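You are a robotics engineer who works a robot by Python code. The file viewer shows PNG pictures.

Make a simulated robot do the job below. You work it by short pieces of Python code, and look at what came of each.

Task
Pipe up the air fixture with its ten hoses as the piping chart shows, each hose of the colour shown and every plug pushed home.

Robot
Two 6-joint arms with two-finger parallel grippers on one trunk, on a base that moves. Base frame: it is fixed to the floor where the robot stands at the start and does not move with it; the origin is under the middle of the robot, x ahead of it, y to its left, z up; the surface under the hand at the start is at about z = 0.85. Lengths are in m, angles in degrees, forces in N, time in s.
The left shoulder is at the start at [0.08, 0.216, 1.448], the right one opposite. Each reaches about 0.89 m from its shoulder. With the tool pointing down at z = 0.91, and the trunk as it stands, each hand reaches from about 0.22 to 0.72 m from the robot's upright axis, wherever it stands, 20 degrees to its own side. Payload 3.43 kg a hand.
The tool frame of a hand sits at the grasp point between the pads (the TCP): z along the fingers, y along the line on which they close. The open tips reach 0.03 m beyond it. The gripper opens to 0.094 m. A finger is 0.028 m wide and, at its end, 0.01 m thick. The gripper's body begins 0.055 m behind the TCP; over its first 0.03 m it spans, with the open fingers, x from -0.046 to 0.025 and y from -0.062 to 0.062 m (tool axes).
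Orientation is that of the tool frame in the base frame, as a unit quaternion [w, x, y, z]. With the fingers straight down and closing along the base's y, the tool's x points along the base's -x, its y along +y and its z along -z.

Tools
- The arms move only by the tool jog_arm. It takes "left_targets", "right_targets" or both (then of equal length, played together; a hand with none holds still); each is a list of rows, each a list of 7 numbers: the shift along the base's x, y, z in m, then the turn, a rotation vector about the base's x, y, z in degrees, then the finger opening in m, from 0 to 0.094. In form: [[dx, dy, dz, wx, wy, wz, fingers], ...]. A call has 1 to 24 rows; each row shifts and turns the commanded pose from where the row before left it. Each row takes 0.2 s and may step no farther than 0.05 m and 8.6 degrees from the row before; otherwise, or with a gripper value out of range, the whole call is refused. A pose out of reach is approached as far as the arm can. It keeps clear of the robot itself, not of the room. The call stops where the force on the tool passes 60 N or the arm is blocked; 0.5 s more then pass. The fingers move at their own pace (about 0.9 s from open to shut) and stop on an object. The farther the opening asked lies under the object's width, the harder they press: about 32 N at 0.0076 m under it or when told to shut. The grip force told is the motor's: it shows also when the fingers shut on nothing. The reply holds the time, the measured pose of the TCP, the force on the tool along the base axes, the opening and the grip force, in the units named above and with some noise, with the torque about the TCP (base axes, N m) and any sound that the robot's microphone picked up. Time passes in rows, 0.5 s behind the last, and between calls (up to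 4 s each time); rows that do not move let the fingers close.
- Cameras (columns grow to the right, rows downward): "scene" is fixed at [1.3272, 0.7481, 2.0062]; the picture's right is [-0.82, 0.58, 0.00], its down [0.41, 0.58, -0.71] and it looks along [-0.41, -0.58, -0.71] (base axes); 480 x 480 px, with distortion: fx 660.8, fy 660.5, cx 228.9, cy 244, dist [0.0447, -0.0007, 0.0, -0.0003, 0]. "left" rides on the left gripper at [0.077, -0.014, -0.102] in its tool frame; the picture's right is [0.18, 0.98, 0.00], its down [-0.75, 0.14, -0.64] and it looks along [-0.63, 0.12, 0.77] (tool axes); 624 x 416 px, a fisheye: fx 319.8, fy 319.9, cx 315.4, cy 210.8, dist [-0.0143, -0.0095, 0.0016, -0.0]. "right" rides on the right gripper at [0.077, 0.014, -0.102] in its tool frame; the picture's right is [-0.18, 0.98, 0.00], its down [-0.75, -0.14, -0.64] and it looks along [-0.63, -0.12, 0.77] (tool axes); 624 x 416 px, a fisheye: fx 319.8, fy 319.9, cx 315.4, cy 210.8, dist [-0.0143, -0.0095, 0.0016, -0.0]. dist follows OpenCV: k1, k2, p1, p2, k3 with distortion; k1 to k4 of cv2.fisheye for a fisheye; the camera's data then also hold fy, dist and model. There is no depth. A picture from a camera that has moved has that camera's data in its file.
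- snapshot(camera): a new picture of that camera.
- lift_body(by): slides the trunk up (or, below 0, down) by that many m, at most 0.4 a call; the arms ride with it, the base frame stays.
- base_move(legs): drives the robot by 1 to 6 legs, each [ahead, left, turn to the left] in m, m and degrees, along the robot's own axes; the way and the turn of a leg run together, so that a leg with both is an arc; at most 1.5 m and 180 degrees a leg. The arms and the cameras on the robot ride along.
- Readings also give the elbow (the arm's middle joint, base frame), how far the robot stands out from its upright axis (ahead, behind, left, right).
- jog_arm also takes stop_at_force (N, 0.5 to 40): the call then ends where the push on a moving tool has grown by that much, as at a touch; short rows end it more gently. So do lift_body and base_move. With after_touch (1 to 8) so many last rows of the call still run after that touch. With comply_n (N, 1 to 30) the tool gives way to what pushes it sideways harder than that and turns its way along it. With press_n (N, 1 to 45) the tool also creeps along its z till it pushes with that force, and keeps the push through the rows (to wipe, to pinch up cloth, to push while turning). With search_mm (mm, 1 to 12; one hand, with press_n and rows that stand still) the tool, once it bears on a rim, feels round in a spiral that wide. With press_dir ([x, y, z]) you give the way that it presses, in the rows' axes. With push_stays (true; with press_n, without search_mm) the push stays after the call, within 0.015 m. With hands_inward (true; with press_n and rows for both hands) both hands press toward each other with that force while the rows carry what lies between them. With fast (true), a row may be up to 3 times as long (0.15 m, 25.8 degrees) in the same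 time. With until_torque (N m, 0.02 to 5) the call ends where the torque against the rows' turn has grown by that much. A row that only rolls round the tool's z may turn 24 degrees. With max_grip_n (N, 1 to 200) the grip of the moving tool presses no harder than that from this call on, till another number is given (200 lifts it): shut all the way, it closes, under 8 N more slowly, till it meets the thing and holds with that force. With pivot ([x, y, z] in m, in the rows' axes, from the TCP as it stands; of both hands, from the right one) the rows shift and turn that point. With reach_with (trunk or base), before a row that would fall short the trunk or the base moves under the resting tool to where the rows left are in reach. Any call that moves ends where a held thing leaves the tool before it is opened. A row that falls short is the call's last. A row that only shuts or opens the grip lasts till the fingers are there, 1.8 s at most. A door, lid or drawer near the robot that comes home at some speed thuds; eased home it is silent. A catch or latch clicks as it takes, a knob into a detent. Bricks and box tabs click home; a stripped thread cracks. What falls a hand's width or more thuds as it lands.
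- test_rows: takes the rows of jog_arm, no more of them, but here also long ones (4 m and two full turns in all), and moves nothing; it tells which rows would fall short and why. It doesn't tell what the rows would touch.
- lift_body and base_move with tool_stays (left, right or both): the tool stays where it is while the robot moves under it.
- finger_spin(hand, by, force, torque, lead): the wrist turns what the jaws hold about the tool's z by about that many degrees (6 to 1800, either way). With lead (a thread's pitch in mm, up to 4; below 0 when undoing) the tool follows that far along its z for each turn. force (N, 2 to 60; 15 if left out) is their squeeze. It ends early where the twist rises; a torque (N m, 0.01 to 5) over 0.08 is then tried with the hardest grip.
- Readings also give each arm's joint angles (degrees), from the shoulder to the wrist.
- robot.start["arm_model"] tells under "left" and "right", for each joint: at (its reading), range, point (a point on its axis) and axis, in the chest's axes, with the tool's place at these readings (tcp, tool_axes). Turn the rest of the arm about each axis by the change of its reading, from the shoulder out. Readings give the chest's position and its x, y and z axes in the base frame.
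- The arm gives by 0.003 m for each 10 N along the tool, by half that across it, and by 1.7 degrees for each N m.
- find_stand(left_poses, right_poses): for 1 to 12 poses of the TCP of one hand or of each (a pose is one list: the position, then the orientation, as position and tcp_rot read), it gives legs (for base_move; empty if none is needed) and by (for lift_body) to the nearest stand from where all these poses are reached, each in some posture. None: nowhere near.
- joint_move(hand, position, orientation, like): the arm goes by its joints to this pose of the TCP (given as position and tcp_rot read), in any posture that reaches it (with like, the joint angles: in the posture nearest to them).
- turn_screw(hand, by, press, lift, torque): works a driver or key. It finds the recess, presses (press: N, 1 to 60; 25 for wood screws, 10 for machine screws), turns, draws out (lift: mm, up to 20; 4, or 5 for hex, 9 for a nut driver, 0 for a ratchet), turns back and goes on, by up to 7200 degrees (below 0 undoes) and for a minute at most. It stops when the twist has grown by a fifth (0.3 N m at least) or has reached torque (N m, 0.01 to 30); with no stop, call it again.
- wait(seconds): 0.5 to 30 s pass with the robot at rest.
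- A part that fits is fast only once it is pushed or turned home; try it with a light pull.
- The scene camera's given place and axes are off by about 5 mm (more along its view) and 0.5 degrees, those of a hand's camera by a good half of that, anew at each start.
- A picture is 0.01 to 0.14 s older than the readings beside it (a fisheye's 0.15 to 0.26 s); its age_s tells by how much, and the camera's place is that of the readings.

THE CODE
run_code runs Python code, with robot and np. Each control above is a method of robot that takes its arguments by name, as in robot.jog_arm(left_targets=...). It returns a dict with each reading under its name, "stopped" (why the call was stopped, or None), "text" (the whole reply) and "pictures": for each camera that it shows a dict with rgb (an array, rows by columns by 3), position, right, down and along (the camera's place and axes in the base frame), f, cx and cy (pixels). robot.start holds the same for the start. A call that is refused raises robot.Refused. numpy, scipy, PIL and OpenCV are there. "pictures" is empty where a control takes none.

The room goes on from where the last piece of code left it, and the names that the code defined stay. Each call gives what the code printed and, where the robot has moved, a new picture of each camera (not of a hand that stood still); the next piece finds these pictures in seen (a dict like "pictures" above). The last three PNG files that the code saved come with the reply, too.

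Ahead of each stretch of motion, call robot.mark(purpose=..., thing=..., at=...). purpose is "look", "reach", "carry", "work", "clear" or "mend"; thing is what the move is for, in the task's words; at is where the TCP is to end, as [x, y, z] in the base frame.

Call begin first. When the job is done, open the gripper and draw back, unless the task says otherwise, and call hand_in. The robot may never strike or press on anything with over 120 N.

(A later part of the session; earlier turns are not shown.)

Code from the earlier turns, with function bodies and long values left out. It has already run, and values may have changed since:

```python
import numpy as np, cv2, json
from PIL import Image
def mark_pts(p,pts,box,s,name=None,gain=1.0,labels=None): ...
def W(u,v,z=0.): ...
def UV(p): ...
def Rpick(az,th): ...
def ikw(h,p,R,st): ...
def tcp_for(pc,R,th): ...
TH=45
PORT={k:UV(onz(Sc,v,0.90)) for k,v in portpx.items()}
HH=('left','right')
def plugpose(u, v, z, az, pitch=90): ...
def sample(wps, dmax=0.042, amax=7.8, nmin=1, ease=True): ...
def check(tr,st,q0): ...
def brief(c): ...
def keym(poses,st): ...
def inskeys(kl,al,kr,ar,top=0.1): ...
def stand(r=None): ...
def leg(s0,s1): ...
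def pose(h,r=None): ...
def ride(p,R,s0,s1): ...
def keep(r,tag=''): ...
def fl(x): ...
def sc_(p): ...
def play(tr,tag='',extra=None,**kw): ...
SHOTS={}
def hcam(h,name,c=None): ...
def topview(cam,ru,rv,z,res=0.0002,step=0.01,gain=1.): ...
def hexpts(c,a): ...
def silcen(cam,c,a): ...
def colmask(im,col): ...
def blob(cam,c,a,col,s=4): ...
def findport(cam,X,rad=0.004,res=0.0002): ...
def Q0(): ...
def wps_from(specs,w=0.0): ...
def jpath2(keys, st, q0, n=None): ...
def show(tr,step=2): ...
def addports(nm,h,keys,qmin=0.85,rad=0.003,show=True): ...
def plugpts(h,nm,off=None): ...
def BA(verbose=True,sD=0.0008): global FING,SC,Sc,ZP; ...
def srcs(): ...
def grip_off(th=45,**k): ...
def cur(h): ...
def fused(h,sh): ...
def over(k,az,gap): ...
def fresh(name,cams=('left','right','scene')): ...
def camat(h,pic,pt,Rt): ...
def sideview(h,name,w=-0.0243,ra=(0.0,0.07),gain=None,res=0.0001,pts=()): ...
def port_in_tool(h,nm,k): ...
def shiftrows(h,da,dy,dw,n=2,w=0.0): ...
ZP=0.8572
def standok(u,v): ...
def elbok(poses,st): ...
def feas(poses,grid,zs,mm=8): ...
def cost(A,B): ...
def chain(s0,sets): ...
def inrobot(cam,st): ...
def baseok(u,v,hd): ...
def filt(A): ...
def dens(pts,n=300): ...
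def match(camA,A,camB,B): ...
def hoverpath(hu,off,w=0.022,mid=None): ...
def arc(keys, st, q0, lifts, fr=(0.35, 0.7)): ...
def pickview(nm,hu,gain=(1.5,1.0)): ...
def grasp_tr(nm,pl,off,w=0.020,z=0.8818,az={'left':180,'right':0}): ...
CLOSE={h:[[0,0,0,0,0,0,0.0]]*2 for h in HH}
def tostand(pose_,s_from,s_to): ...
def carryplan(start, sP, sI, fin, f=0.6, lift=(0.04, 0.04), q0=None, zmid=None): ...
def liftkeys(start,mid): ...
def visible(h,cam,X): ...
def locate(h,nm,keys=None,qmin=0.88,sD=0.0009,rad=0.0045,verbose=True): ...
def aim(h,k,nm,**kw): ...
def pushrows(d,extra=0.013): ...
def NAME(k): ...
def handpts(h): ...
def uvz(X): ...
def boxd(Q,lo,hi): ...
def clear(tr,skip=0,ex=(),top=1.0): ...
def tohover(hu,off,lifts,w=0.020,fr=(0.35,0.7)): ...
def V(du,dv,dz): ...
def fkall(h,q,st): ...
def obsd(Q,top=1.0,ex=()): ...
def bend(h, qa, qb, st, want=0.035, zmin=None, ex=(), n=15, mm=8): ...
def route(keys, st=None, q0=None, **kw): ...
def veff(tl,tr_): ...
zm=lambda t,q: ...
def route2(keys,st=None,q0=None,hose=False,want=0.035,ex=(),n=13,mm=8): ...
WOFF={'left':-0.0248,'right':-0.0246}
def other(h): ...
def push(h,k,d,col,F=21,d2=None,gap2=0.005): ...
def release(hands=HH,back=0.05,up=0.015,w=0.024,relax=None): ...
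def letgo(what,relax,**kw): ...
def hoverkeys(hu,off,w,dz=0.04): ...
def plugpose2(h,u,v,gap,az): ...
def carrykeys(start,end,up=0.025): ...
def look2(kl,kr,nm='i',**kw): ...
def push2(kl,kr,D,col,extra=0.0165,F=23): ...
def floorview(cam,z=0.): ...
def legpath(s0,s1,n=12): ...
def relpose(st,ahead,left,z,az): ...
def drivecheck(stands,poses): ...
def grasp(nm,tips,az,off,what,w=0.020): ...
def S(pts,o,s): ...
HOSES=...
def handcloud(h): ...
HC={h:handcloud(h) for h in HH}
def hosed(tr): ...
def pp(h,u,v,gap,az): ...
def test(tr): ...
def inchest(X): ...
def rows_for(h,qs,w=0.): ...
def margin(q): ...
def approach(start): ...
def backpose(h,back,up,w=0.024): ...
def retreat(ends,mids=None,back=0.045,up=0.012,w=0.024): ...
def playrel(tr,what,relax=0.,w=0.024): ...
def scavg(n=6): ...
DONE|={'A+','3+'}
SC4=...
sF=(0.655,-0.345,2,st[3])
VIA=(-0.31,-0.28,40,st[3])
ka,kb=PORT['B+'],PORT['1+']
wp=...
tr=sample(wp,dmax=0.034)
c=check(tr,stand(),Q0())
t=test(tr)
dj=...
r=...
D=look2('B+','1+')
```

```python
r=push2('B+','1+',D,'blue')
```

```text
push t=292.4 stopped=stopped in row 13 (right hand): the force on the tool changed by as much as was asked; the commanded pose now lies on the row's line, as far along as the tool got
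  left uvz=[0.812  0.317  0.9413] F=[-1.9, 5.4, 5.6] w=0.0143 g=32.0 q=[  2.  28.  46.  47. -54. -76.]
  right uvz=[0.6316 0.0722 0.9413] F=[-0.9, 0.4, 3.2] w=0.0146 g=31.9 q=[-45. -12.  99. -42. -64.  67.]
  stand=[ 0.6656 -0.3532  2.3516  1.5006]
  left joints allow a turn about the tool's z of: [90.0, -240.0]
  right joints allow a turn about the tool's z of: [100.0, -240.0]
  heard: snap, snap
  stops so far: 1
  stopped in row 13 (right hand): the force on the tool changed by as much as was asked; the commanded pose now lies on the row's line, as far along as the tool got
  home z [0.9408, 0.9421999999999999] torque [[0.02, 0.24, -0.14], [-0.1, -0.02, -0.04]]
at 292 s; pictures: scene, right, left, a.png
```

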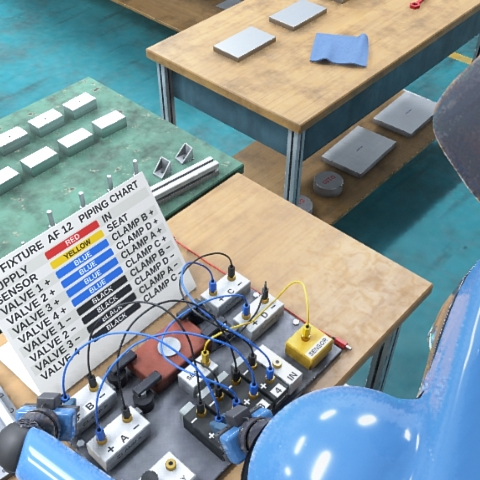

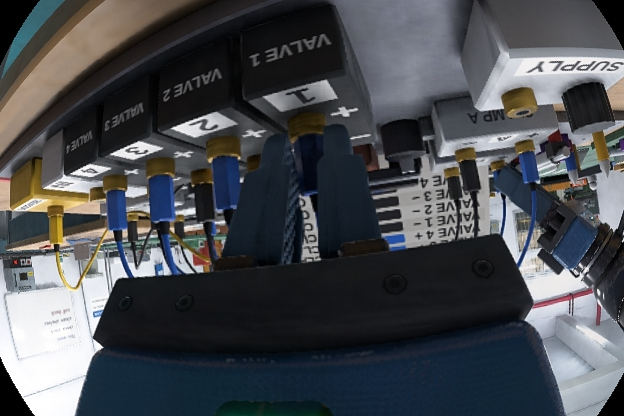

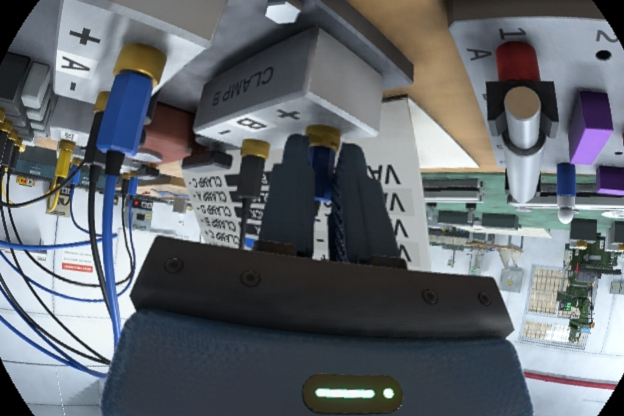

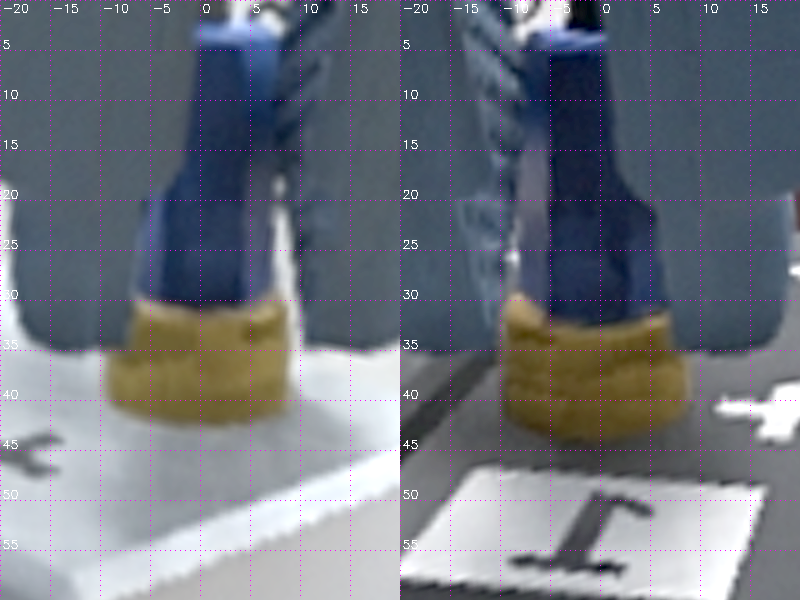

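```python
DONE|={'B+','1+'}
ims=[]
for nm in('h8','h9','g'):
    ims.append(topview(hcam('left',nm),(0.26,0.34),(0.02,0.13),ZP,res=0.00018,step=0.005,gain=1.5))
Image.fromarray(np.hstack(ims)).save('a.png')
ims=[]
for nm in('h8','h9','g'):
    ims.append(topview(hcam('right',nm),(0.28,0.36),(0.52,0.63),ZP,res=0.00018,step=0.005,gain=1.0))
Image.fromarray(np.hstack(ims)).save('b.png')
print([k for k in SHOTS])
for nm in('h8','h9','g'): print(UV(hcam('left',nm)['position']))
```

```text
['s0', 's1', 'h1', 'p1', 'c1', 'i1', 'i2', 'i3', 'r1', 'r2', 'h2', 'g2', 'c2', 'i4', 'i5', 'i6', 'i7', 'i8', 'i9', 'h3', 'g3', 'i10', 'i11', 'i12', 'h4', 'g', 'i', 'r4', 'h5', 'h6', 'f1', 'f2', 'h7', 'f3', 'h8', 'l8', 'f4', 'h9', 'l9']
[0.1384 0.1007 1.0537]
[0.1112 0.1019 1.0532]
[0.1109 0.1006 1.0149]
at 292 s; pictures: a.png, b.png
```

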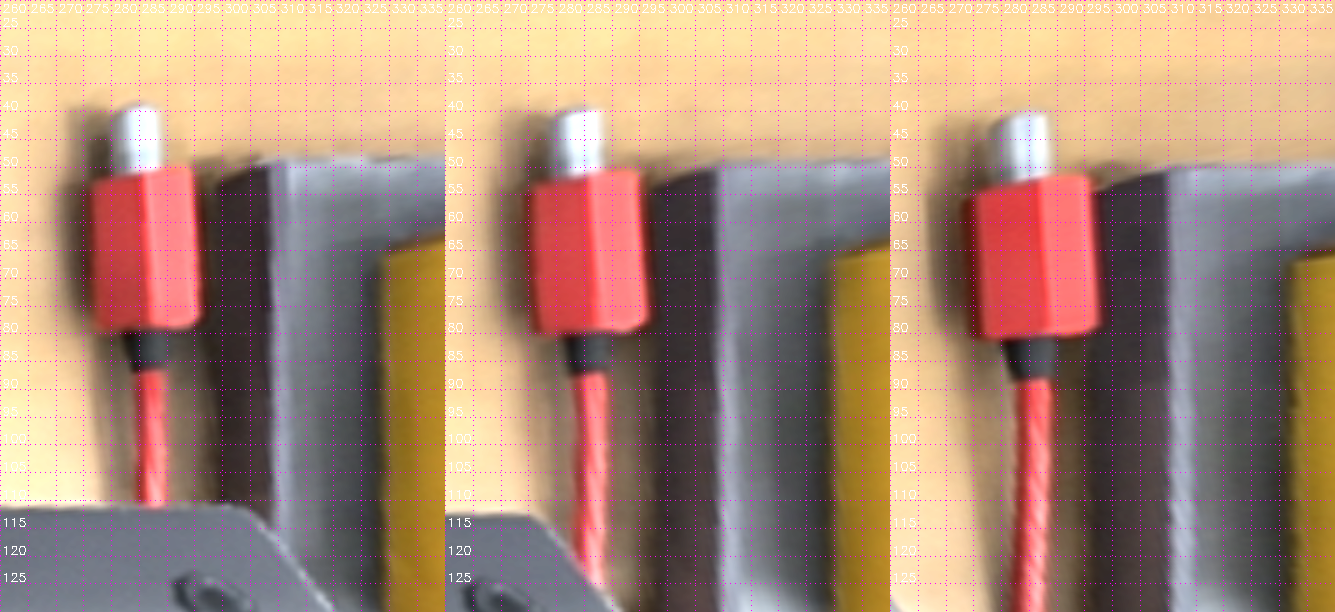

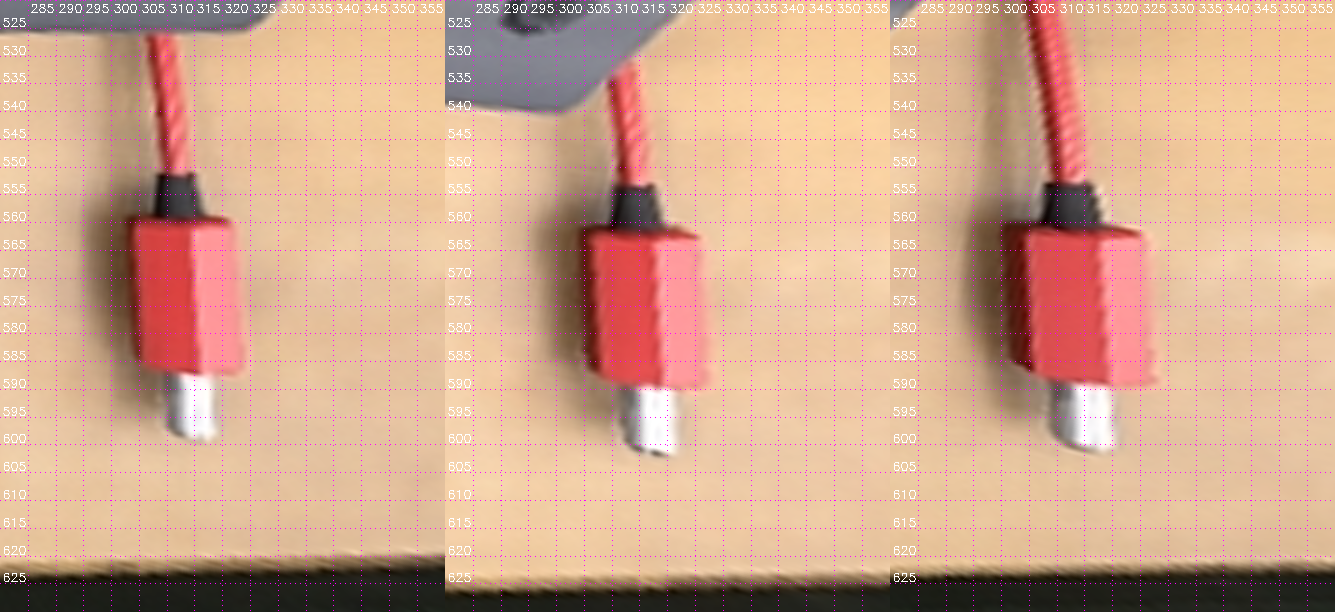

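```python
def pk(u,v,az,dz=0.):
    R=Rpick(az,TH);return tcp_for(W(u,v,ZP+dz),R,TH),R
posesR=[('right',pk(0.313,0.574,12,0)),('right',pk(0.313,0.574,12,0.045)),('right',pk(0.06,0.65,-22,0.05)),('left',pk(0.245,0.18,158,0)),('left',pk(0.245,0.18,158,0.045))]
out=[]
for a in(-0.26,-0.28,-0.30,-0.32,-0.35):
  for b in np.arange(0.2,0.46,0.05):
    for hd in(60,70,80,90,100,110):
        if not baseok(a,b,hd): continue
        if np.hypot(a-0.041,b-0.6)<0.39: continue
        for z in(1.5,1.46,1.42,1.38,1.34):
            m=keym(posesR,(a,b,hd,z))
            if m>=6: out.append((a,round(b,2),hd,z,round(m)));break
for o in out: print(o)
```

```text
(-0.3, np.float64(0.25), 90, 1.46, 12)
(-0.3, np.float64(0.25), 100, 1.42, 9)
(-0.3, np.float64(0.3), 100, 1.46, 8)
(-0.32, np.float64(0.2), 80, 1.38, 6)
(-0.32, np.float64(0.2), 90, 1.42, 12)
(-0.32, np.float64(0.25), 90, 1.46, 7)
(-0.35, np.float64(0.2), 90, 1.38, 7)
(-0.35, np.float64(0.25), 90, 1.42, 7)
at 292 s; pictures: none, as the robot has not moved
```

```python
for s in[(-0.285,0.29,90),(-0.285,0.33,90),(-0.285,0.37,90),(-0.285,0.29,100),(-0.285,0.29,80),(-0.3,0.25,90),(-0.3,0.3,90)]:
    for z in(1.5,1.47,1.44):
        print(s,z,baseok(*s),[round(keym([p],s+(z,))) for p in posesR],[np.round(ikw(p[0],*p[1],s+(z,))[0]).astype(int).tolist() if ikw(p[0],*p[1],s+(z,)) else None for p in (posesR[0],posesR[2],posesR[3])])
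```

```text
(-0.285, 0.29, 90) 1.5 True [-4, 27, 12, 20, 24] [[-10, 39, 16, -51, -65, -64], [-1, -4, 90, -42, -103, -71], [-33, 26, 40, -45, -81, -65]]
(-0.285, 0.29, 90) 1.47 True [21, 32, 8, 24, 21] [[-10, 29, 41, -47, -75, -77], [-1, -5, 96, -43, -107, -74], [-33, 22, 52, -44, -87, -71]]
(-0.285, 0.29, 90) 1.44 True [32, 28, 4, 24, 17] [[-10, 26, 52, -46, -80, -82], [-1, -5, 102, -44, -111, -78], [-33, 20, 61, -44, -91, -76]]
(-0.285, 0.33, 90) 1.5 True [-99, 23, 8, 28, 27] [None, [-8, -4, 89, -40, -107, -65], [-29, 20, 49, -45, -80, -71]]
(-0.285, 0.33, 90) 1.47 True [16, 30, 3, 28, 23] [[-15, 32, 36, -47, -76, -72], [-8, -4, 96, -41, -112, -69], [-29, 18, 59, -45, -85, -76]]
(-0.285, 0.33, 90) 1.44 True [29, 25, -1, 25, 19] [[-15, 28, 49, -45, -82, -78], [-8, -4, 101, -43, -116, -73], [-29, 16, 67, -45, -90, -80]]
(-0.285, 0.37, 90) 1.5 True [-99, 17, 3, 33, 30] [None, [-15, -2, 88, -38, -112, -60], [-24, 16, 55, -46, -78, -75]]
(-0.285, 0.37, 90) 1.47 True [7, 28, -1, 32, 25] [[-19, 37, 27, -46, -76, -66], [-15, -3, 94, -39, -116, -63], [-24, 14, 64, -45, -83, -80]]
(-0.285, 0.37, 90) 1.44 True [23, 23, -5, 28, 22] [[-19, 31, 43, -45, -84, -74], [-15, -3, 100, -41, -120, -67], [-24, 13, 72, -45, -87, -85]]
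(-0.285, 0.29, 100) 1.5 False [25, 35, 14, -99, 15] [[1, 23, 45, -48, -73, -76], [13, -10, 95, -43, -101, -73], None]
(-0.285, 0.29, 100) 1.47 False [36, 30, 11, 14, 15] [[1, 19, 56, -46, -78, -82], [13, -10, 102, -44, -104, -77], [-42, 33, 34, -45, -80, -67]]
(-0.285, 0.29, 100) 1.44 False [33, 26, 7, 15, 15] [[1, 18, 65, -45, -82, -87], [13, -11, 107, -45, -108, -81], [-42, 28, 48, -44, -87, -73]]
(-0.285, 0.29, 80) 1.5 False [-99, -6, 12, 30, 23] [None, [-12, 2, 83, -41, -103, -69], [-24, 16, 55, -44, -85, -69]]
(-0.285, 0.29, 80) 1.47 False [-99, 19, 7, 25, 19] [None, [-12, 1, 89, -43, -108, -73], [-24, 14, 64, -44, -90, -73]]
(-0.285, 0.29, 80) 1.44 False [12, 30, 4, 21, 15] [[-21, 37, 32, -47, -74, -76], [-12, 1, 95, -44, -111, -77], [-24, 12, 72, -44, -94, -78]]
(-0.3, 0.25, 90) 1.5 True [-99, 23, 17, -99, 21] [None, [6, -1, 87, -43, -98, -76], None]
(-0.3, 0.25, 90) 1.47 True [16, 33, 13, 17, 21] [[-6, 32, 36, -48, -70, -78], [6, -2, 93, -44, -102, -79], [-36, 31, 37, -44, -84, -65]]
(-0.3, 0.25, 90) 1.44 True [28, 32, 9, 21, 18] [[-6, 28, 48, -46, -76, -85], [6, -2, 99, -45, -106, -83], [-36, 28, 49, -43, -90, -71]]
(-0.3, 0.3, 90) 1.5 True [-99, 19, 11, 16, 26] [None, [-2, -2, 87, -42, -104, -69], [-31, 28, 36, -46, -78, -65]]
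(-0.3, 0.3, 90) 1.47 True [10, 30, 7, 26, 23] [[-11, 35, 30, -48, -72, -72], [-2, -2, 94, -43, -108, -73], [-31, 24, 50, -45, -84, -72]]
(-0.3, 0.3, 90) 1.44 True [25, 29, 3, 25, 19] [[-11, 30, 45, -46, -79, -80], [-2, -3, 99, -44, -112, -77], [-31, 21, 59, -44, -90, -77]]
at 292 s; pictures: none, as the robot has not moved
```

```python
cr=hcam('right','f4')
A=S([(140,300),(130,380),(115,450),(97,497),(125,455),(165,400),(220,350),(290,318),(380,313),(450,335),(530,375),(620,410),(700,417),(755,405)],(80,0),3)
B=S([(1070,500),(1070,430),(1062,370),(1045,332),(1020,327),(990,350),(950,395),(900,445),(850,485),(790,505),(730,525),(680,560),(660,600)],(40,200),4)
HY=match(cr,A,SC4,B);print(np.round(HY[::2],3))
A=S([(343,490),(350,530),(385,575),(430,612),(520,645),(640,655)],(80,0),3)
B=S([(765,260),(755,228),(720,212),(670,218),(620,245),(580,285),(562,320)],(40,200),4)
HCm=match(cr,A,SC4,B);print(np.round(HCm[::4],3))
Image.fromarray(np.hstack([topview(hcam('right','h8'),(0.26,0.46),(0.36,0.66),0.851,res=0.0005,step=0.02),topview(SC4,(0.0,0.46),(0.5,0.8),0.851,res=0.0005,step=0.05)])).save('a.png')
```

```text
[[0.359 0.108 0.948]
 [0.356 0.11  0.963]
 [0.354 0.113 0.975]
 [0.344 0.123 0.984]
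 [0.319 0.149 0.989]
 [0.297 0.196 0.96 ]
 [0.305 0.205 0.941]
 [0.316 0.21  0.927]
 [0.331 0.213 0.915]
 [0.35  0.215 0.908]
 [0.371 0.215 0.907]
 [0.392 0.212 0.912]
 [0.412 0.21  0.92 ]
 [0.43  0.207 0.932]
 [0.446 0.205 0.945]
 [0.461 0.204 0.956]
 [0.476 0.204 0.966]
 [0.491 0.206 0.972]
 [0.508 0.209 0.975]
 [0.525 0.212 0.974]]
[[0.339 0.338 0.942]
 [0.344 0.333 0.963]
 [0.348 0.35  0.976]
 [0.363 0.346 0.993]
 [0.378 0.344 1.007]
 [0.395 0.342 1.018]
 [0.412 0.342 1.026]
 [0.43  0.34  1.032]
 [0.449 0.338 1.037]
 [0.466 0.334 1.04 ]]
at 292 s; pictures: a.png
```

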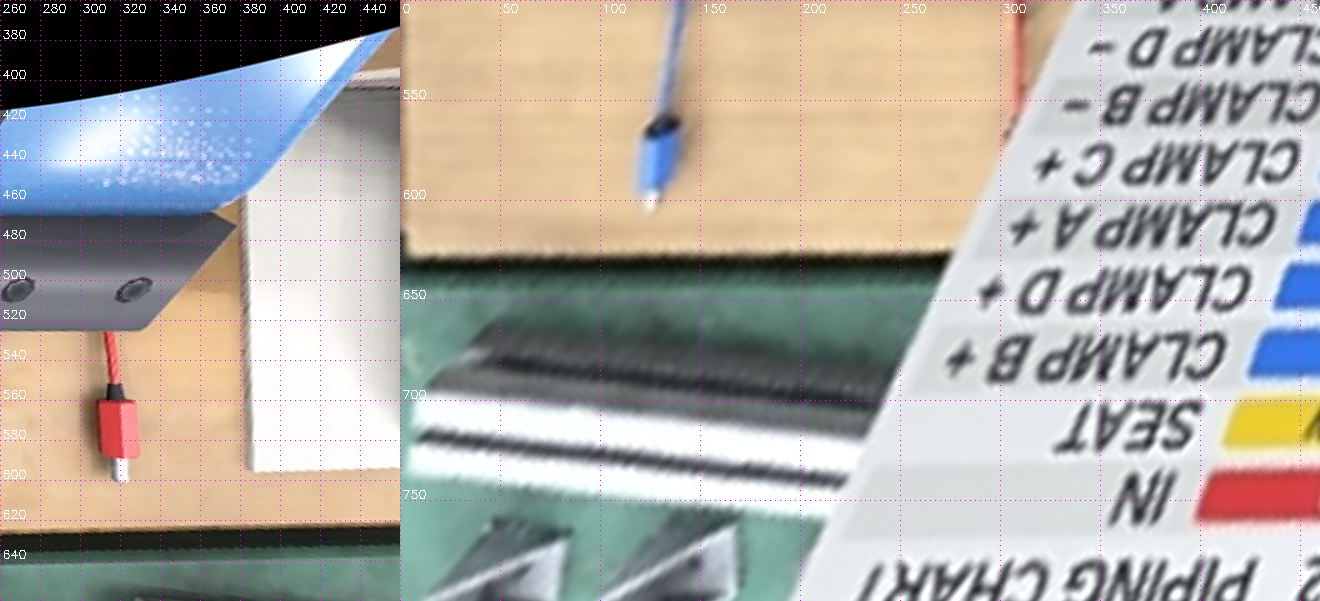

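```python
HOSES['Y']=np.r_[[[0.3566,0.1104,0.91]],HY[::2]];HOSES['C-']=np.r_[[[0.3395,0.3364,0.91]],HCm[::4]]
HOSES['D-']=np.array([[0.3387,0.2382,0.91],[0.3387,0.2382,0.96],[0.35,0.23,0.975],[0.38,0.21,0.96]])
st=stand()
TR_={'left':relpose(st,0.49,0.21,1.07,-50),'right':relpose(st,0.385,-0.06,1.05,-3)}
mid={'left':plugpose(0.862,0.267,1.01,-50),'right':plugpose(0.632,0.047,1.0,-7)}
tr=retreat(TR_,mid);c=check(tr,st,Q0());print(brief(c));show(tr,1);hosed(tr);print(np.round(c['Q']['right'][:,:3]).tolist());t=test(tr)
print('jig',min(boxd(uvz(p+HC['left']@R.T),(0.87,0.3,0.8),(1.2,0.6,0.94)).min() for p,R in zip(tr['left'][0],tr['left'][1].as_matrix())))
sP=(-0.30,0.275,91,st[3]);VIA=(-0.315,-0.265,38,st[3])
drivecheck([st,VIA,sP],TR_)
posesR=[('right',pk(0.313,0.574,12,0)),('right',pk(0.313,0.574,12,0.045)),('right',pk(0.05,0.65,-22,0.07)),('left',pk(0.24,0.19,158,0)),('left',pk(0.24,0.19,158,0.06)),('left',pk(0.265,0.17,163,0))]
for z in(1.47,1.46,1.45,1.44): print(z,[round(keym([p],sP[:3]+(z,))) for p in posesR])
for s in[(0.3,-0.34,15),(0.35,-0.34,10),(0.38,-0.345,10),(0.3,-0.35,20),(0.4,-0.345,5)]:
    s=s+(1.455,);print(s,[[round(keym([(h,plugpose2(h,*PORT[k][:2],g,a)) for g in(-0.02,0.014,0.06)],s)) for a in azs] for h,k,azs in(('left','SUPPLY',(-10,0,10,20)),('right','IN',(0,10,20)))],elbok(inskeys('SUPPLY',0,'IN',10),s))
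```

```text
{'m': np.float64(5.1), 'mm': {'left': np.float64(20.0), 'right': np.float64(5.0)}, 'jump': np.float64(11.15), 'gap': np.float64(0.25), 'elb': np.float64(1.14), 'sing': np.float64(54.09), 'qe': {'left': array([ 22.,  -3., 116.,  43., -95., -61.]), 'right': array([-50., -22., 129., -35., -79.,  51.])}}
0 [0.793 0.333 0.927] [0.628 0.096 0.926] span 0.288
1 [0.802 0.326 0.945] [0.63  0.081 0.946] span 0.299
2 [0.82  0.31  0.971] [0.633 0.063 0.971] span 0.310
3 [0.844 0.291 0.992] [0.633 0.053 0.987] span 0.318
4 [0.862 0.268 1.01 ] [0.632 0.047 1.   ] span 0.319
5 [0.869 0.24  1.026] [0.63  0.043 1.013] span 0.310
6 [0.877 0.21  1.041] [0.628 0.039 1.025] span 0.302
7 [0.885 0.177 1.054] [0.626 0.036 1.036] span 0.295
8 [0.892 0.142 1.066] [0.623 0.034 1.046] span 0.291
9 [0.896 0.128 1.07 ] [0.621 0.034 1.05 ] span 0.290
left {'2+': (0.179, 0), '4+': (0.282, 0), '4-': (0.265, 0), '2-': (0.224, 0), '3-': (0.076, 0), '3+': (0.029, 0), 'Y': (0.278, 0), 'C-': (0.329, 0), 'D-': (0.413, 0)}
right {'2+': (0.029, 0), '4+': (0.12, 0), '4-': (0.131, 0), '2-': (0.051, 0), '3-': (0.087, 0), '3+': (0.076, 0), 'Y': (0.146, 0), 'C-': (0.295, 0), 'D-': (0.256, 0)}
[[-44.0, -12.0, 99.0], [-47.0, -14.0, 104.0], [-50.0, -15.0, 110.0], [-51.0, -17.0, 114.0], [-52.0, -17.0, 117.0], [-52.0, -19.0, 120.0], [-52.0, -20.0, 123.0], [-51.0, -21.0, 126.0], [-51.0, -21.0, 128.0], [-50.0, -22.0, 129.0]]
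every row is in reach
jig 0.019170627334565878
base: table leg 0.403 red leg 0.472 ok True
left min clearance 0.069 [[0.9, 0.13], [0.64, 0.02], [0.36, -0.02], [0.15, -0.01], [0.16, 0.02], [0.17, 0.04], [0.19, 0.06]]
right min clearance 0.069 [[0.62, 0.03], [0.35, -0.01], [0.07, 0.02], [-0.13, 0.08], [-0.08, 0.19], [0.01, 0.28], [0.09, 0.33]]
1.47 [16, 34, 8, 21, 20, 5]
1.46 [21, 33, 6, 21, 18, 12]
1.45 [25, 32, 5, 21, 17, 18]
1.44 [29, 30, 4, 21, 16, 22]
(0.3, -0.34, 15, 1.455) [[35, 35, 33, 31], [6, 8, 12]] True
(0.35, -0.34, 10, 1.455) [[31, 28, 26, 26], [6, 9, 13]] True
(0.38, -0.345, 10, 1.455) [[29, 27, 25, 25], [10, 13, 18]] True
(0.3, -0.35, 20, 1.455) [[38, 39, 37, 36], [11, 13, 17]] True
(0.4, -0.345, 5, 1.455) [[26, 23, 22, 22], [8, 12, 17]] True
at 292 s; pictures: scene
```

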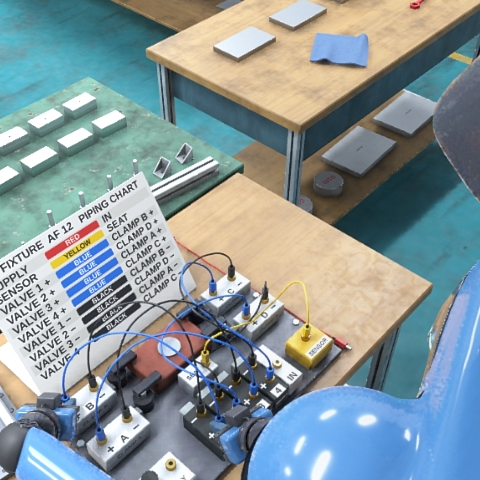

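```python
r=playrel(tr,'blue hose (V1+ to B+)')
fresh('f5')
ks=['IN','SUPPLY'];P_=np.array([W(*PORT[k]) for k in ks])
mark_pts(hcam('left','f5'),P_,(0,0,500,260),3,'a.png',1.3,ks)
mark_pts(hcam('right','f5'),P_,(20,0,520,260),3,'b.png',1.3,ks)
if not r['stopped'] and 'out of reach' not in r['text']:
    s0=stand()
    robot.mark(purpose='reach',thing='red hose (SUPPLY to IN)',at=fl(pk(0.313,0.574,12,0.04)[0]))
    r=keep(robot.base_move(legs=[leg(s0,VIA),leg(VIA,sP)]),'drive')
    if not r['stopped']: r=keep(robot.lift_body(by=-0.04),'trunk')
    SC5=scavg(4);_=mark_pts(SC5,P_,(40,200,360,480),4,'c.png',1.1,ks)
```

```text
release t=296.5 stopped=None
  left uvz=[0.9135 0.1147 1.0808] F=[-0.5, 0.2, 0.4] w=0.0234 g=0.1 q=[ 22.  -3. 116.  42. -94. -61.]
  right uvz=[0.6223 0.0101 1.0635] F=[0.3, 0.0, 0.3] w=0.0235 g=0.1 q=[-51. -22. 129. -35. -80.  52.]
  stand=[ 0.6659 -0.3483  2.346   1.5001]
  left joints allow a turn about the tool's z of: [110.0, -230.0]
  right joints allow a turn about the tool's z of: [120.0, -220.0]
  stops so far: 1
drive t=306.2 stopped=None
  left uvz=[0.1672 0.0439 1.0807] F=[0.3, -0.2, -0.5] w=0.0234 g=0.0 q=[ 22.  -3. 116.  42. -94. -61.]
  right uvz=[0.0533 0.3319 1.0641] F=[0.4, 0.9, -0.6] w=0.0235 g=0.1 q=[-51. -22. 130. -35. -80.  52.]
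  stand=[-0.3021  0.2767 90.6505  1.4999]
  stops so far: 1
trunk t=307.3 stopped=None
  left uvz=[0.1674 0.0458 1.0407] F=[0.0, -0.1, -0.1] w=0.0234 g=0.1 q=[ 22.  -3. 116.  42. -94. -61.]
  right uvz=[0.0553 0.3335 1.0225] F=[-0.5, 0.4, -0.5] w=0.0235 g=0.1 q=[-51. -22. 129. -35. -80.  52.]
  stand=[-0.3032  0.2784 90.6269  1.4619]
  stops so far: 1
at 307 s; pictures: scene, right, left, a.png, b.png, c.png
```

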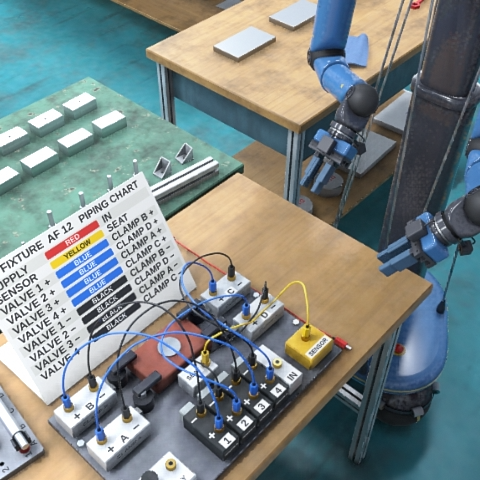

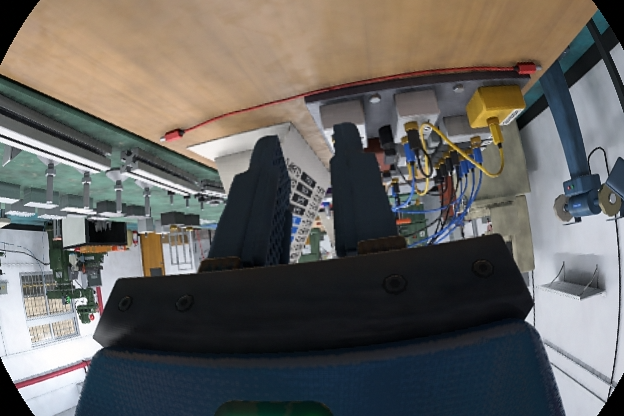

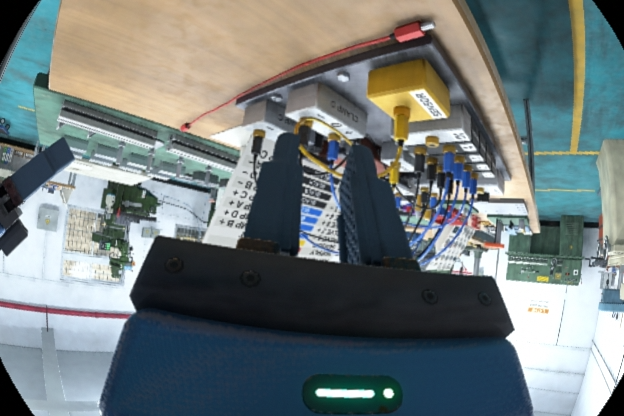

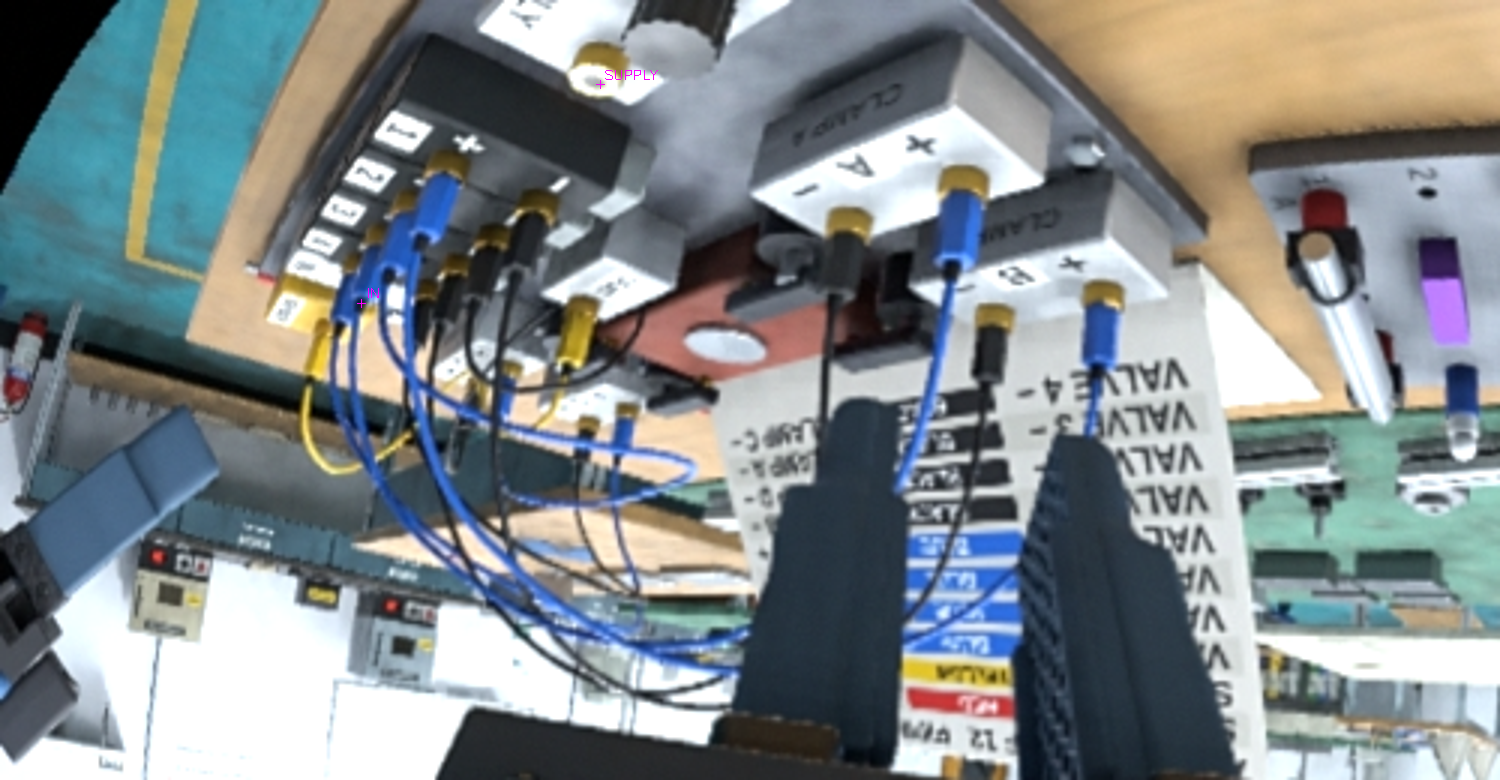

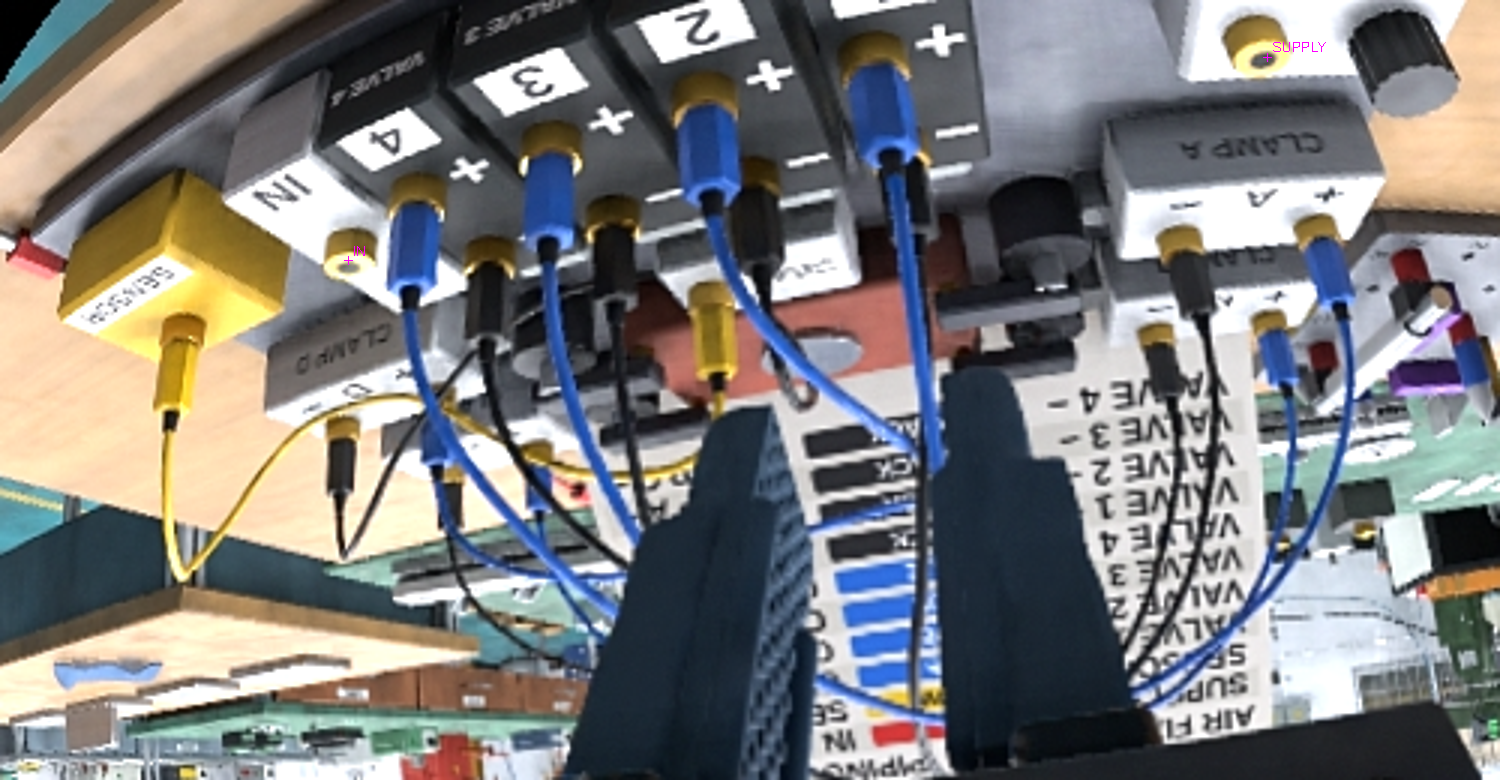

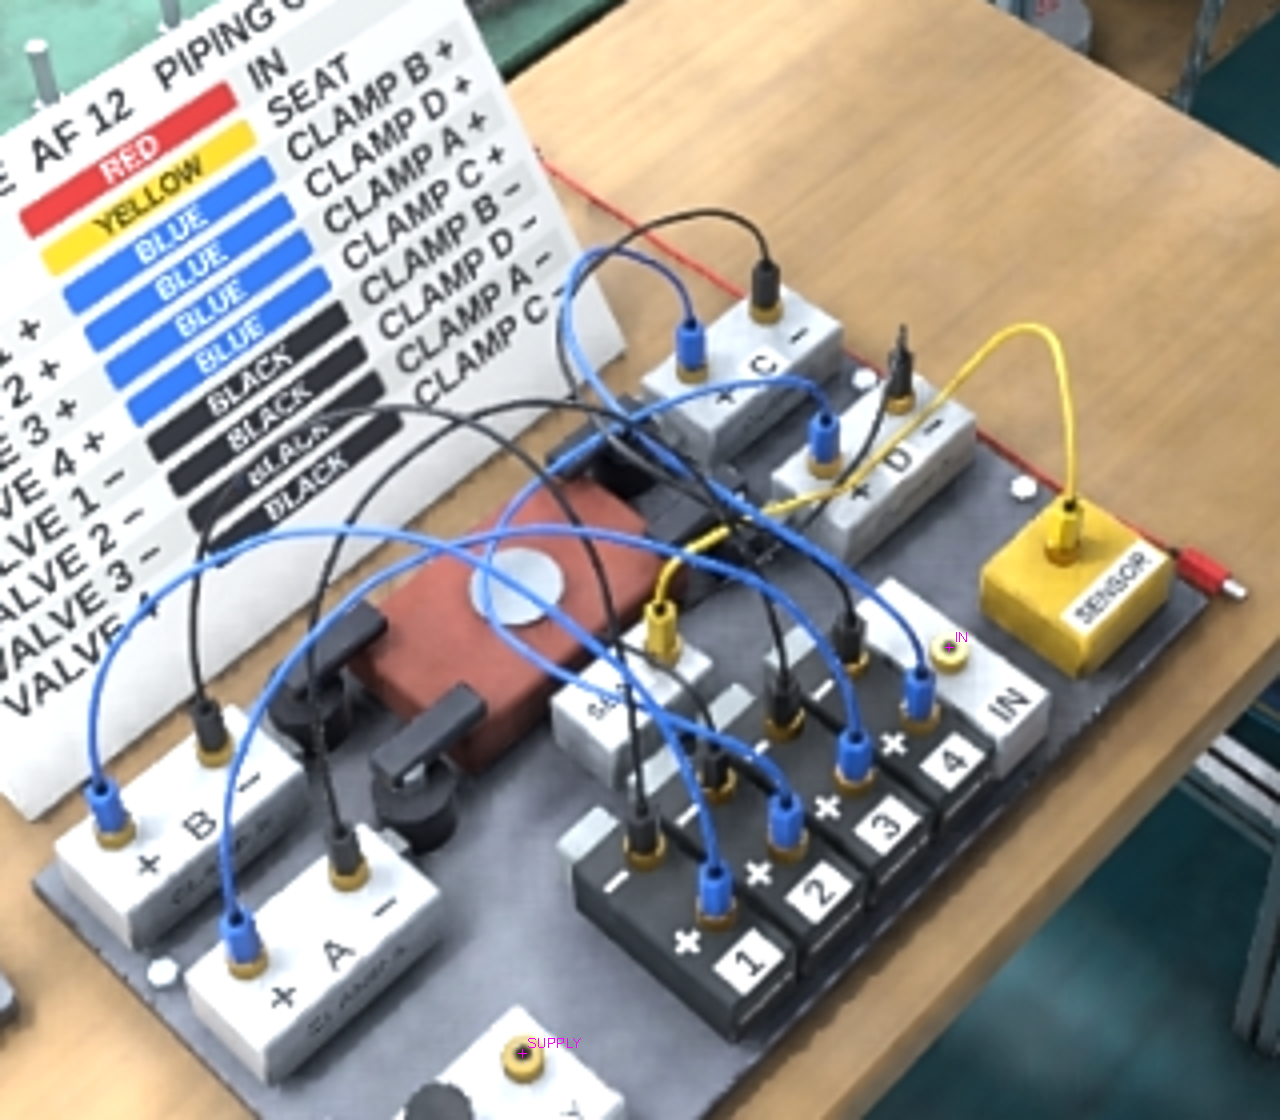

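```python
hk={'left':[cur('left')+(0.024,),pk(0.20,0.10,160,0.10)+(0.024,)],'right':[cur('right')+(0.024,),pk(0.313,0.573,12,0.04)+(0.024,)]}
tr,c=route2(hk);t=test(tr);hosed(tr)
g=sample({'right':[pk(0.313,0.573,12,0.04)+(0.024,),pk(0.313,0.573,12,0.0)+(0.024,)]});print(clear(g));hosed(g)
```

```text
21 {'m': np.float64(8.17), 'mm': {'left': np.float64(12.0), 'right': np.float64(8.0)}, 'jump': np.float64(7.39), 'gap': np.float64(0.19), 'elb': np.float64(1.1), 'sing': np.float64(79.46), 'qe': {'left': array([ -28.,   10.,   90.,  -46., -102.,  -92.]), 'right': array([ -8.,  28.,  53., -46., -81., -85.])}}
0 [0.183 0.064 1.025] [0.079 0.335 1.007] span 0.290
3 [0.187 0.072 1.01 ] [0.121 0.368 0.994] span 0.303
6 [0.191 0.079 0.995] [0.161 0.408 0.977] span 0.330
9 [0.193 0.084 0.981] [0.196 0.446 0.96 ] span 0.362
12 [0.195 0.088 0.972] [0.228 0.481 0.945] span 0.396
15 [0.197 0.092 0.965] [0.263 0.517 0.93 ] span 0.432
18 [0.199 0.097 0.959] [0.298 0.555 0.909] span 0.471
20 [0.2   0.1   0.957] [0.313 0.573 0.897] span 0.490
{'left': {'table': 0.085, 'fix': 0.097, 'chart': 0.312, 'plug': ('D-', 0.12)}, 'right': {'table': 0.025, 'fix': 0.094, 'chart': 0.038, 'plug': ('C-', 0.07)}}
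every row is in reach
left {'2+': (0.195, 20), '4+': (0.263, 20), '4-': (0.265, 20), '2-': (0.359, 20), '3-': (0.299, 20), '3+': (0.309, 19), 'Y': (0.088, 20), 'C-': (0.194, 20), 'D-': (0.137, 20)}
right {'2+': (0.198, 19), '4+': (0.183, 20), '4-': (0.223, 20), '2-': (0.335, 20), '3-': (0.301, 20), '3+': (0.348, 20), 'Y': (0.183, 16), 'C-': (0.089, 18), 'D-': (0.169, 17)}
{'right': {'table': np.float64(-0.015), 'fix': np.float64(0.085), 'chart': np.float64(0.038), 'plug': ('C-', np.float64(0.053))}}
right {'2+': (0.186, 2), '4+': (0.183, 1), '4-': (0.216, 2), '2-': (0.327, 2), '3-': (0.301, 0), '3+': (0.348, 0), 'Y': (0.193, 2), 'C-': (0.066, 2), 'D-': (0.162, 2)}
at 307 s; pictures: scene
```

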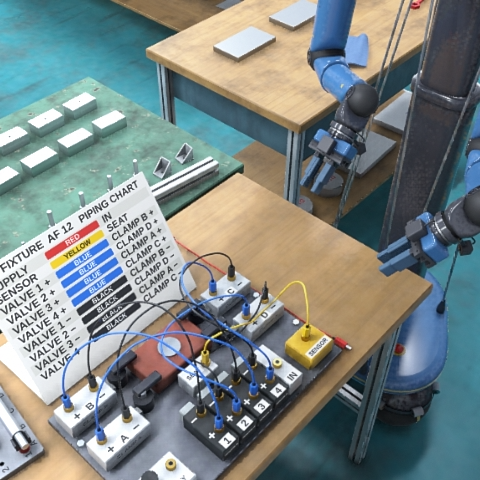

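```python
hk['right'][1]=pk(0.313,0.573,9,0.04)+(0.024,)
tr,c=route2(hk);t=test(tr)
if c['m']>4 and c['gap']>0.15 and 'every row is in reach' in t['text']:
    robot.mark(purpose='reach',thing='red hose (SUPPLY to IN)',at=fl(tr['right'][0][-1]))
    r=play(tr,'hover')
```

```text
21 {'m': np.float64(8.16), 'mm': {'left': np.float64(12.0), 'right': np.float64(8.0)}, 'jump': np.float64(7.21), 'gap': np.float64(0.19), 'elb': np.float64(1.1), 'sing': np.float64(79.46), 'qe': {'left': array([ -28.,   10.,   90.,  -46., -102.,  -92.]), 'right': array([ -8.,  30.,  49., -46., -82., -82.])}}
0 [0.183 0.064 1.025] [0.079 0.335 1.007] span 0.290
3 [0.187 0.072 1.01 ] [0.121 0.368 0.993] span 0.303
6 [0.191 0.079 0.995] [0.162 0.408 0.976] span 0.331
9 [0.193 0.084 0.982] [0.196 0.446 0.959] span 0.363
12 [0.195 0.088 0.972] [0.228 0.482 0.945] span 0.396
15 [0.197 0.092 0.965] [0.263 0.517 0.93 ] span 0.432
18 [0.199 0.097 0.959] [0.298 0.555 0.909] span 0.471
20 [0.2   0.1   0.957] [0.313 0.573 0.897] span 0.490
{'left': {'table': 0.085, 'fix': 0.097, 'chart': 0.312, 'plug': ('D-', 0.12)}, 'right': {'table': 0.025, 'fix': 0.093, 'chart': 0.034, 'plug': ('C-', 0.066)}}
every row is in reach
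hover t=312.1 stopped=None
  left uvz=[0.1973 0.1144 0.9825] F=[-0.2, 0.3, 0.0] w=0.0234 g=0.1 q=[ -28.    9.   90.  -46. -101.  -92.]
  right uvz=[0.31   0.5588 0.9212] F=[0.4, -0.5, -0.2] w=0.0235 g=0.1 q=[ -8.  29.  50. -46. -82. -82.]
  stand=[-0.3027  0.2784 90.6269  1.4618]
  left joints allow a turn about the tool's z of: [80.0, -260.0]
  right joints allow a turn about the tool's z of: [250.0, -90.0]
  stops so far: 1
at 312 s; pictures: scene, right, left
```

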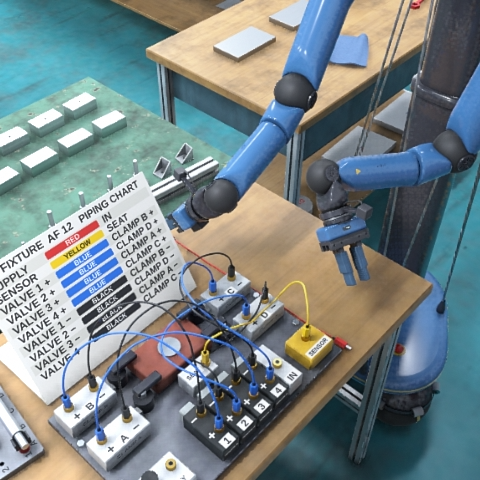

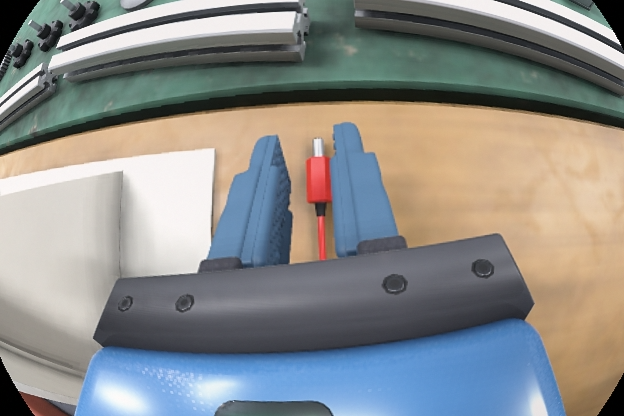

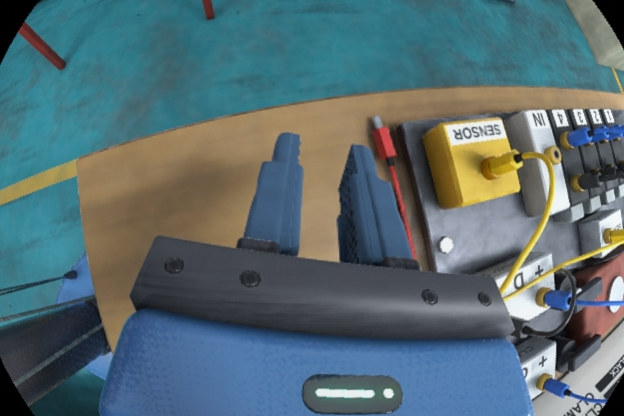

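```python
fresh('h10')
Image.fromarray(np.hstack([topview(hcam('left','h10'),(0.25,0.34),(0.03,0.12),ZP,res=0.00015,step=0.005,gain=1.4),topview(hcam('right','h10'),(0.27,0.36),(0.53,0.62),ZP,res=0.00015,step=0.005)])).save('a.png')
```

```text
at 312 s; pictures: a.png
```

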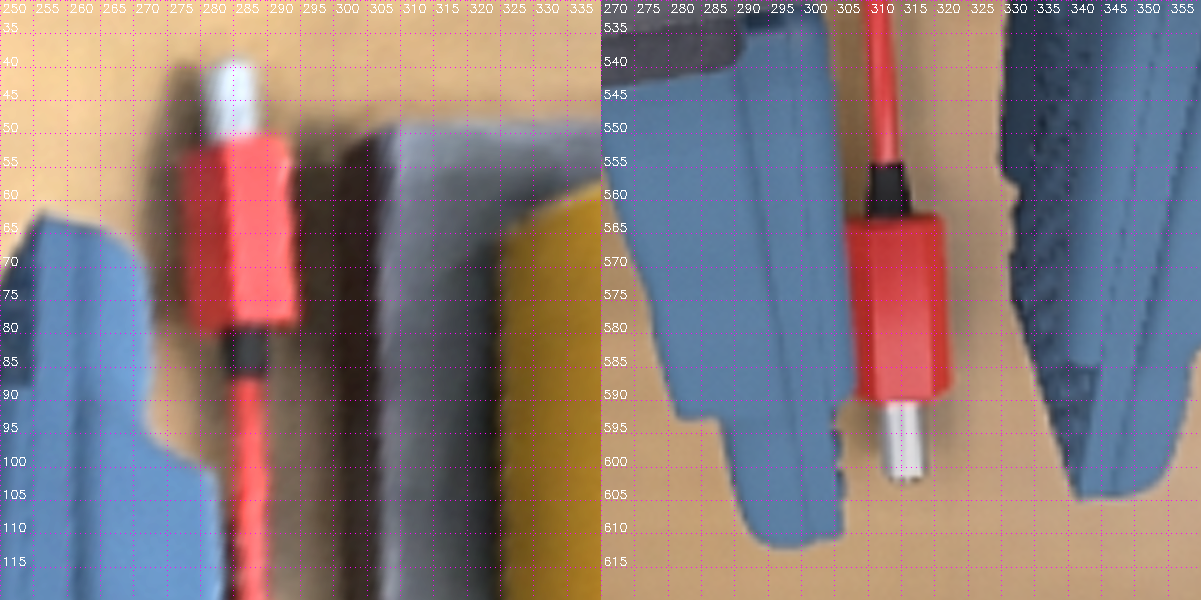

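```python
print(CLOSE)
def grasp1(h,nm,cen,az,what,w=0.024,z=0.8818,mid=0.02):
    p,R=fused(h,SHOTS[nm]);Rt=Rpick(az,TH);pt=tcp_for(W(cen[0],cen[1],ZP),Rt,TH);pt[2]=z
    g=sample({h:[(p,R,w),(pt+[0,0,mid],Rt,w),(pt,Rt,w)]},dmax=0.013)
    robot.mark(purpose='reach',thing=what,at=fl(pt))
    r=play(g,'grasp',extra={h:CLOSE[h]})
    fresh('g',HH);Image.fromarray(sideview(h,'g',ra=(-0.01,0.05))).save('b.png')
    WOFF[h]=0.5*(0.8572-pose(h)[0][2])+0.5*-0.0245;print(WOFF);return r
r=grasp1('right','h10',(0.3138,0.5738),6,'red hose far plug')
```

```text
{'left': [[0, 0, 0, 0, 0, 0, 0.0], [0, 0, 0, 0, 0, 0, 0.0]], 'right': [[0, 0, 0, 0, 0, 0, 0.0], [0, 0, 0, 0, 0, 0, 0.0]]}
grasp t=315.2 stopped=None
  left uvz=[0.1966 0.1151 0.9825] F=[0.6, 0.4, -0.1] w=0.0234 g=0.0 q=[ -28.   10.   90.  -46. -102.  -92.]
  right uvz=[0.3123 0.5554 0.8826] F=[0.7, 0.4, 0.9] w=0.0144 g=31.9 q=[ -8.  37.  28. -47. -74. -70.]
  stand=[-0.3025  0.2799 90.6269  1.4598]
  left_mean force: [0.08, -0.08, 0.27]
  right_mean force: [0.19, -0.26, 0.29]
  right joints allow a turn about the tool's z of: [240.0, -100.0]
  stops so far: 1
{'left': np.float64(-0.024700000000000017), 'right': np.float64(-0.024950000000000045)}
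at 315 s; pictures: scene, right, b.png
```

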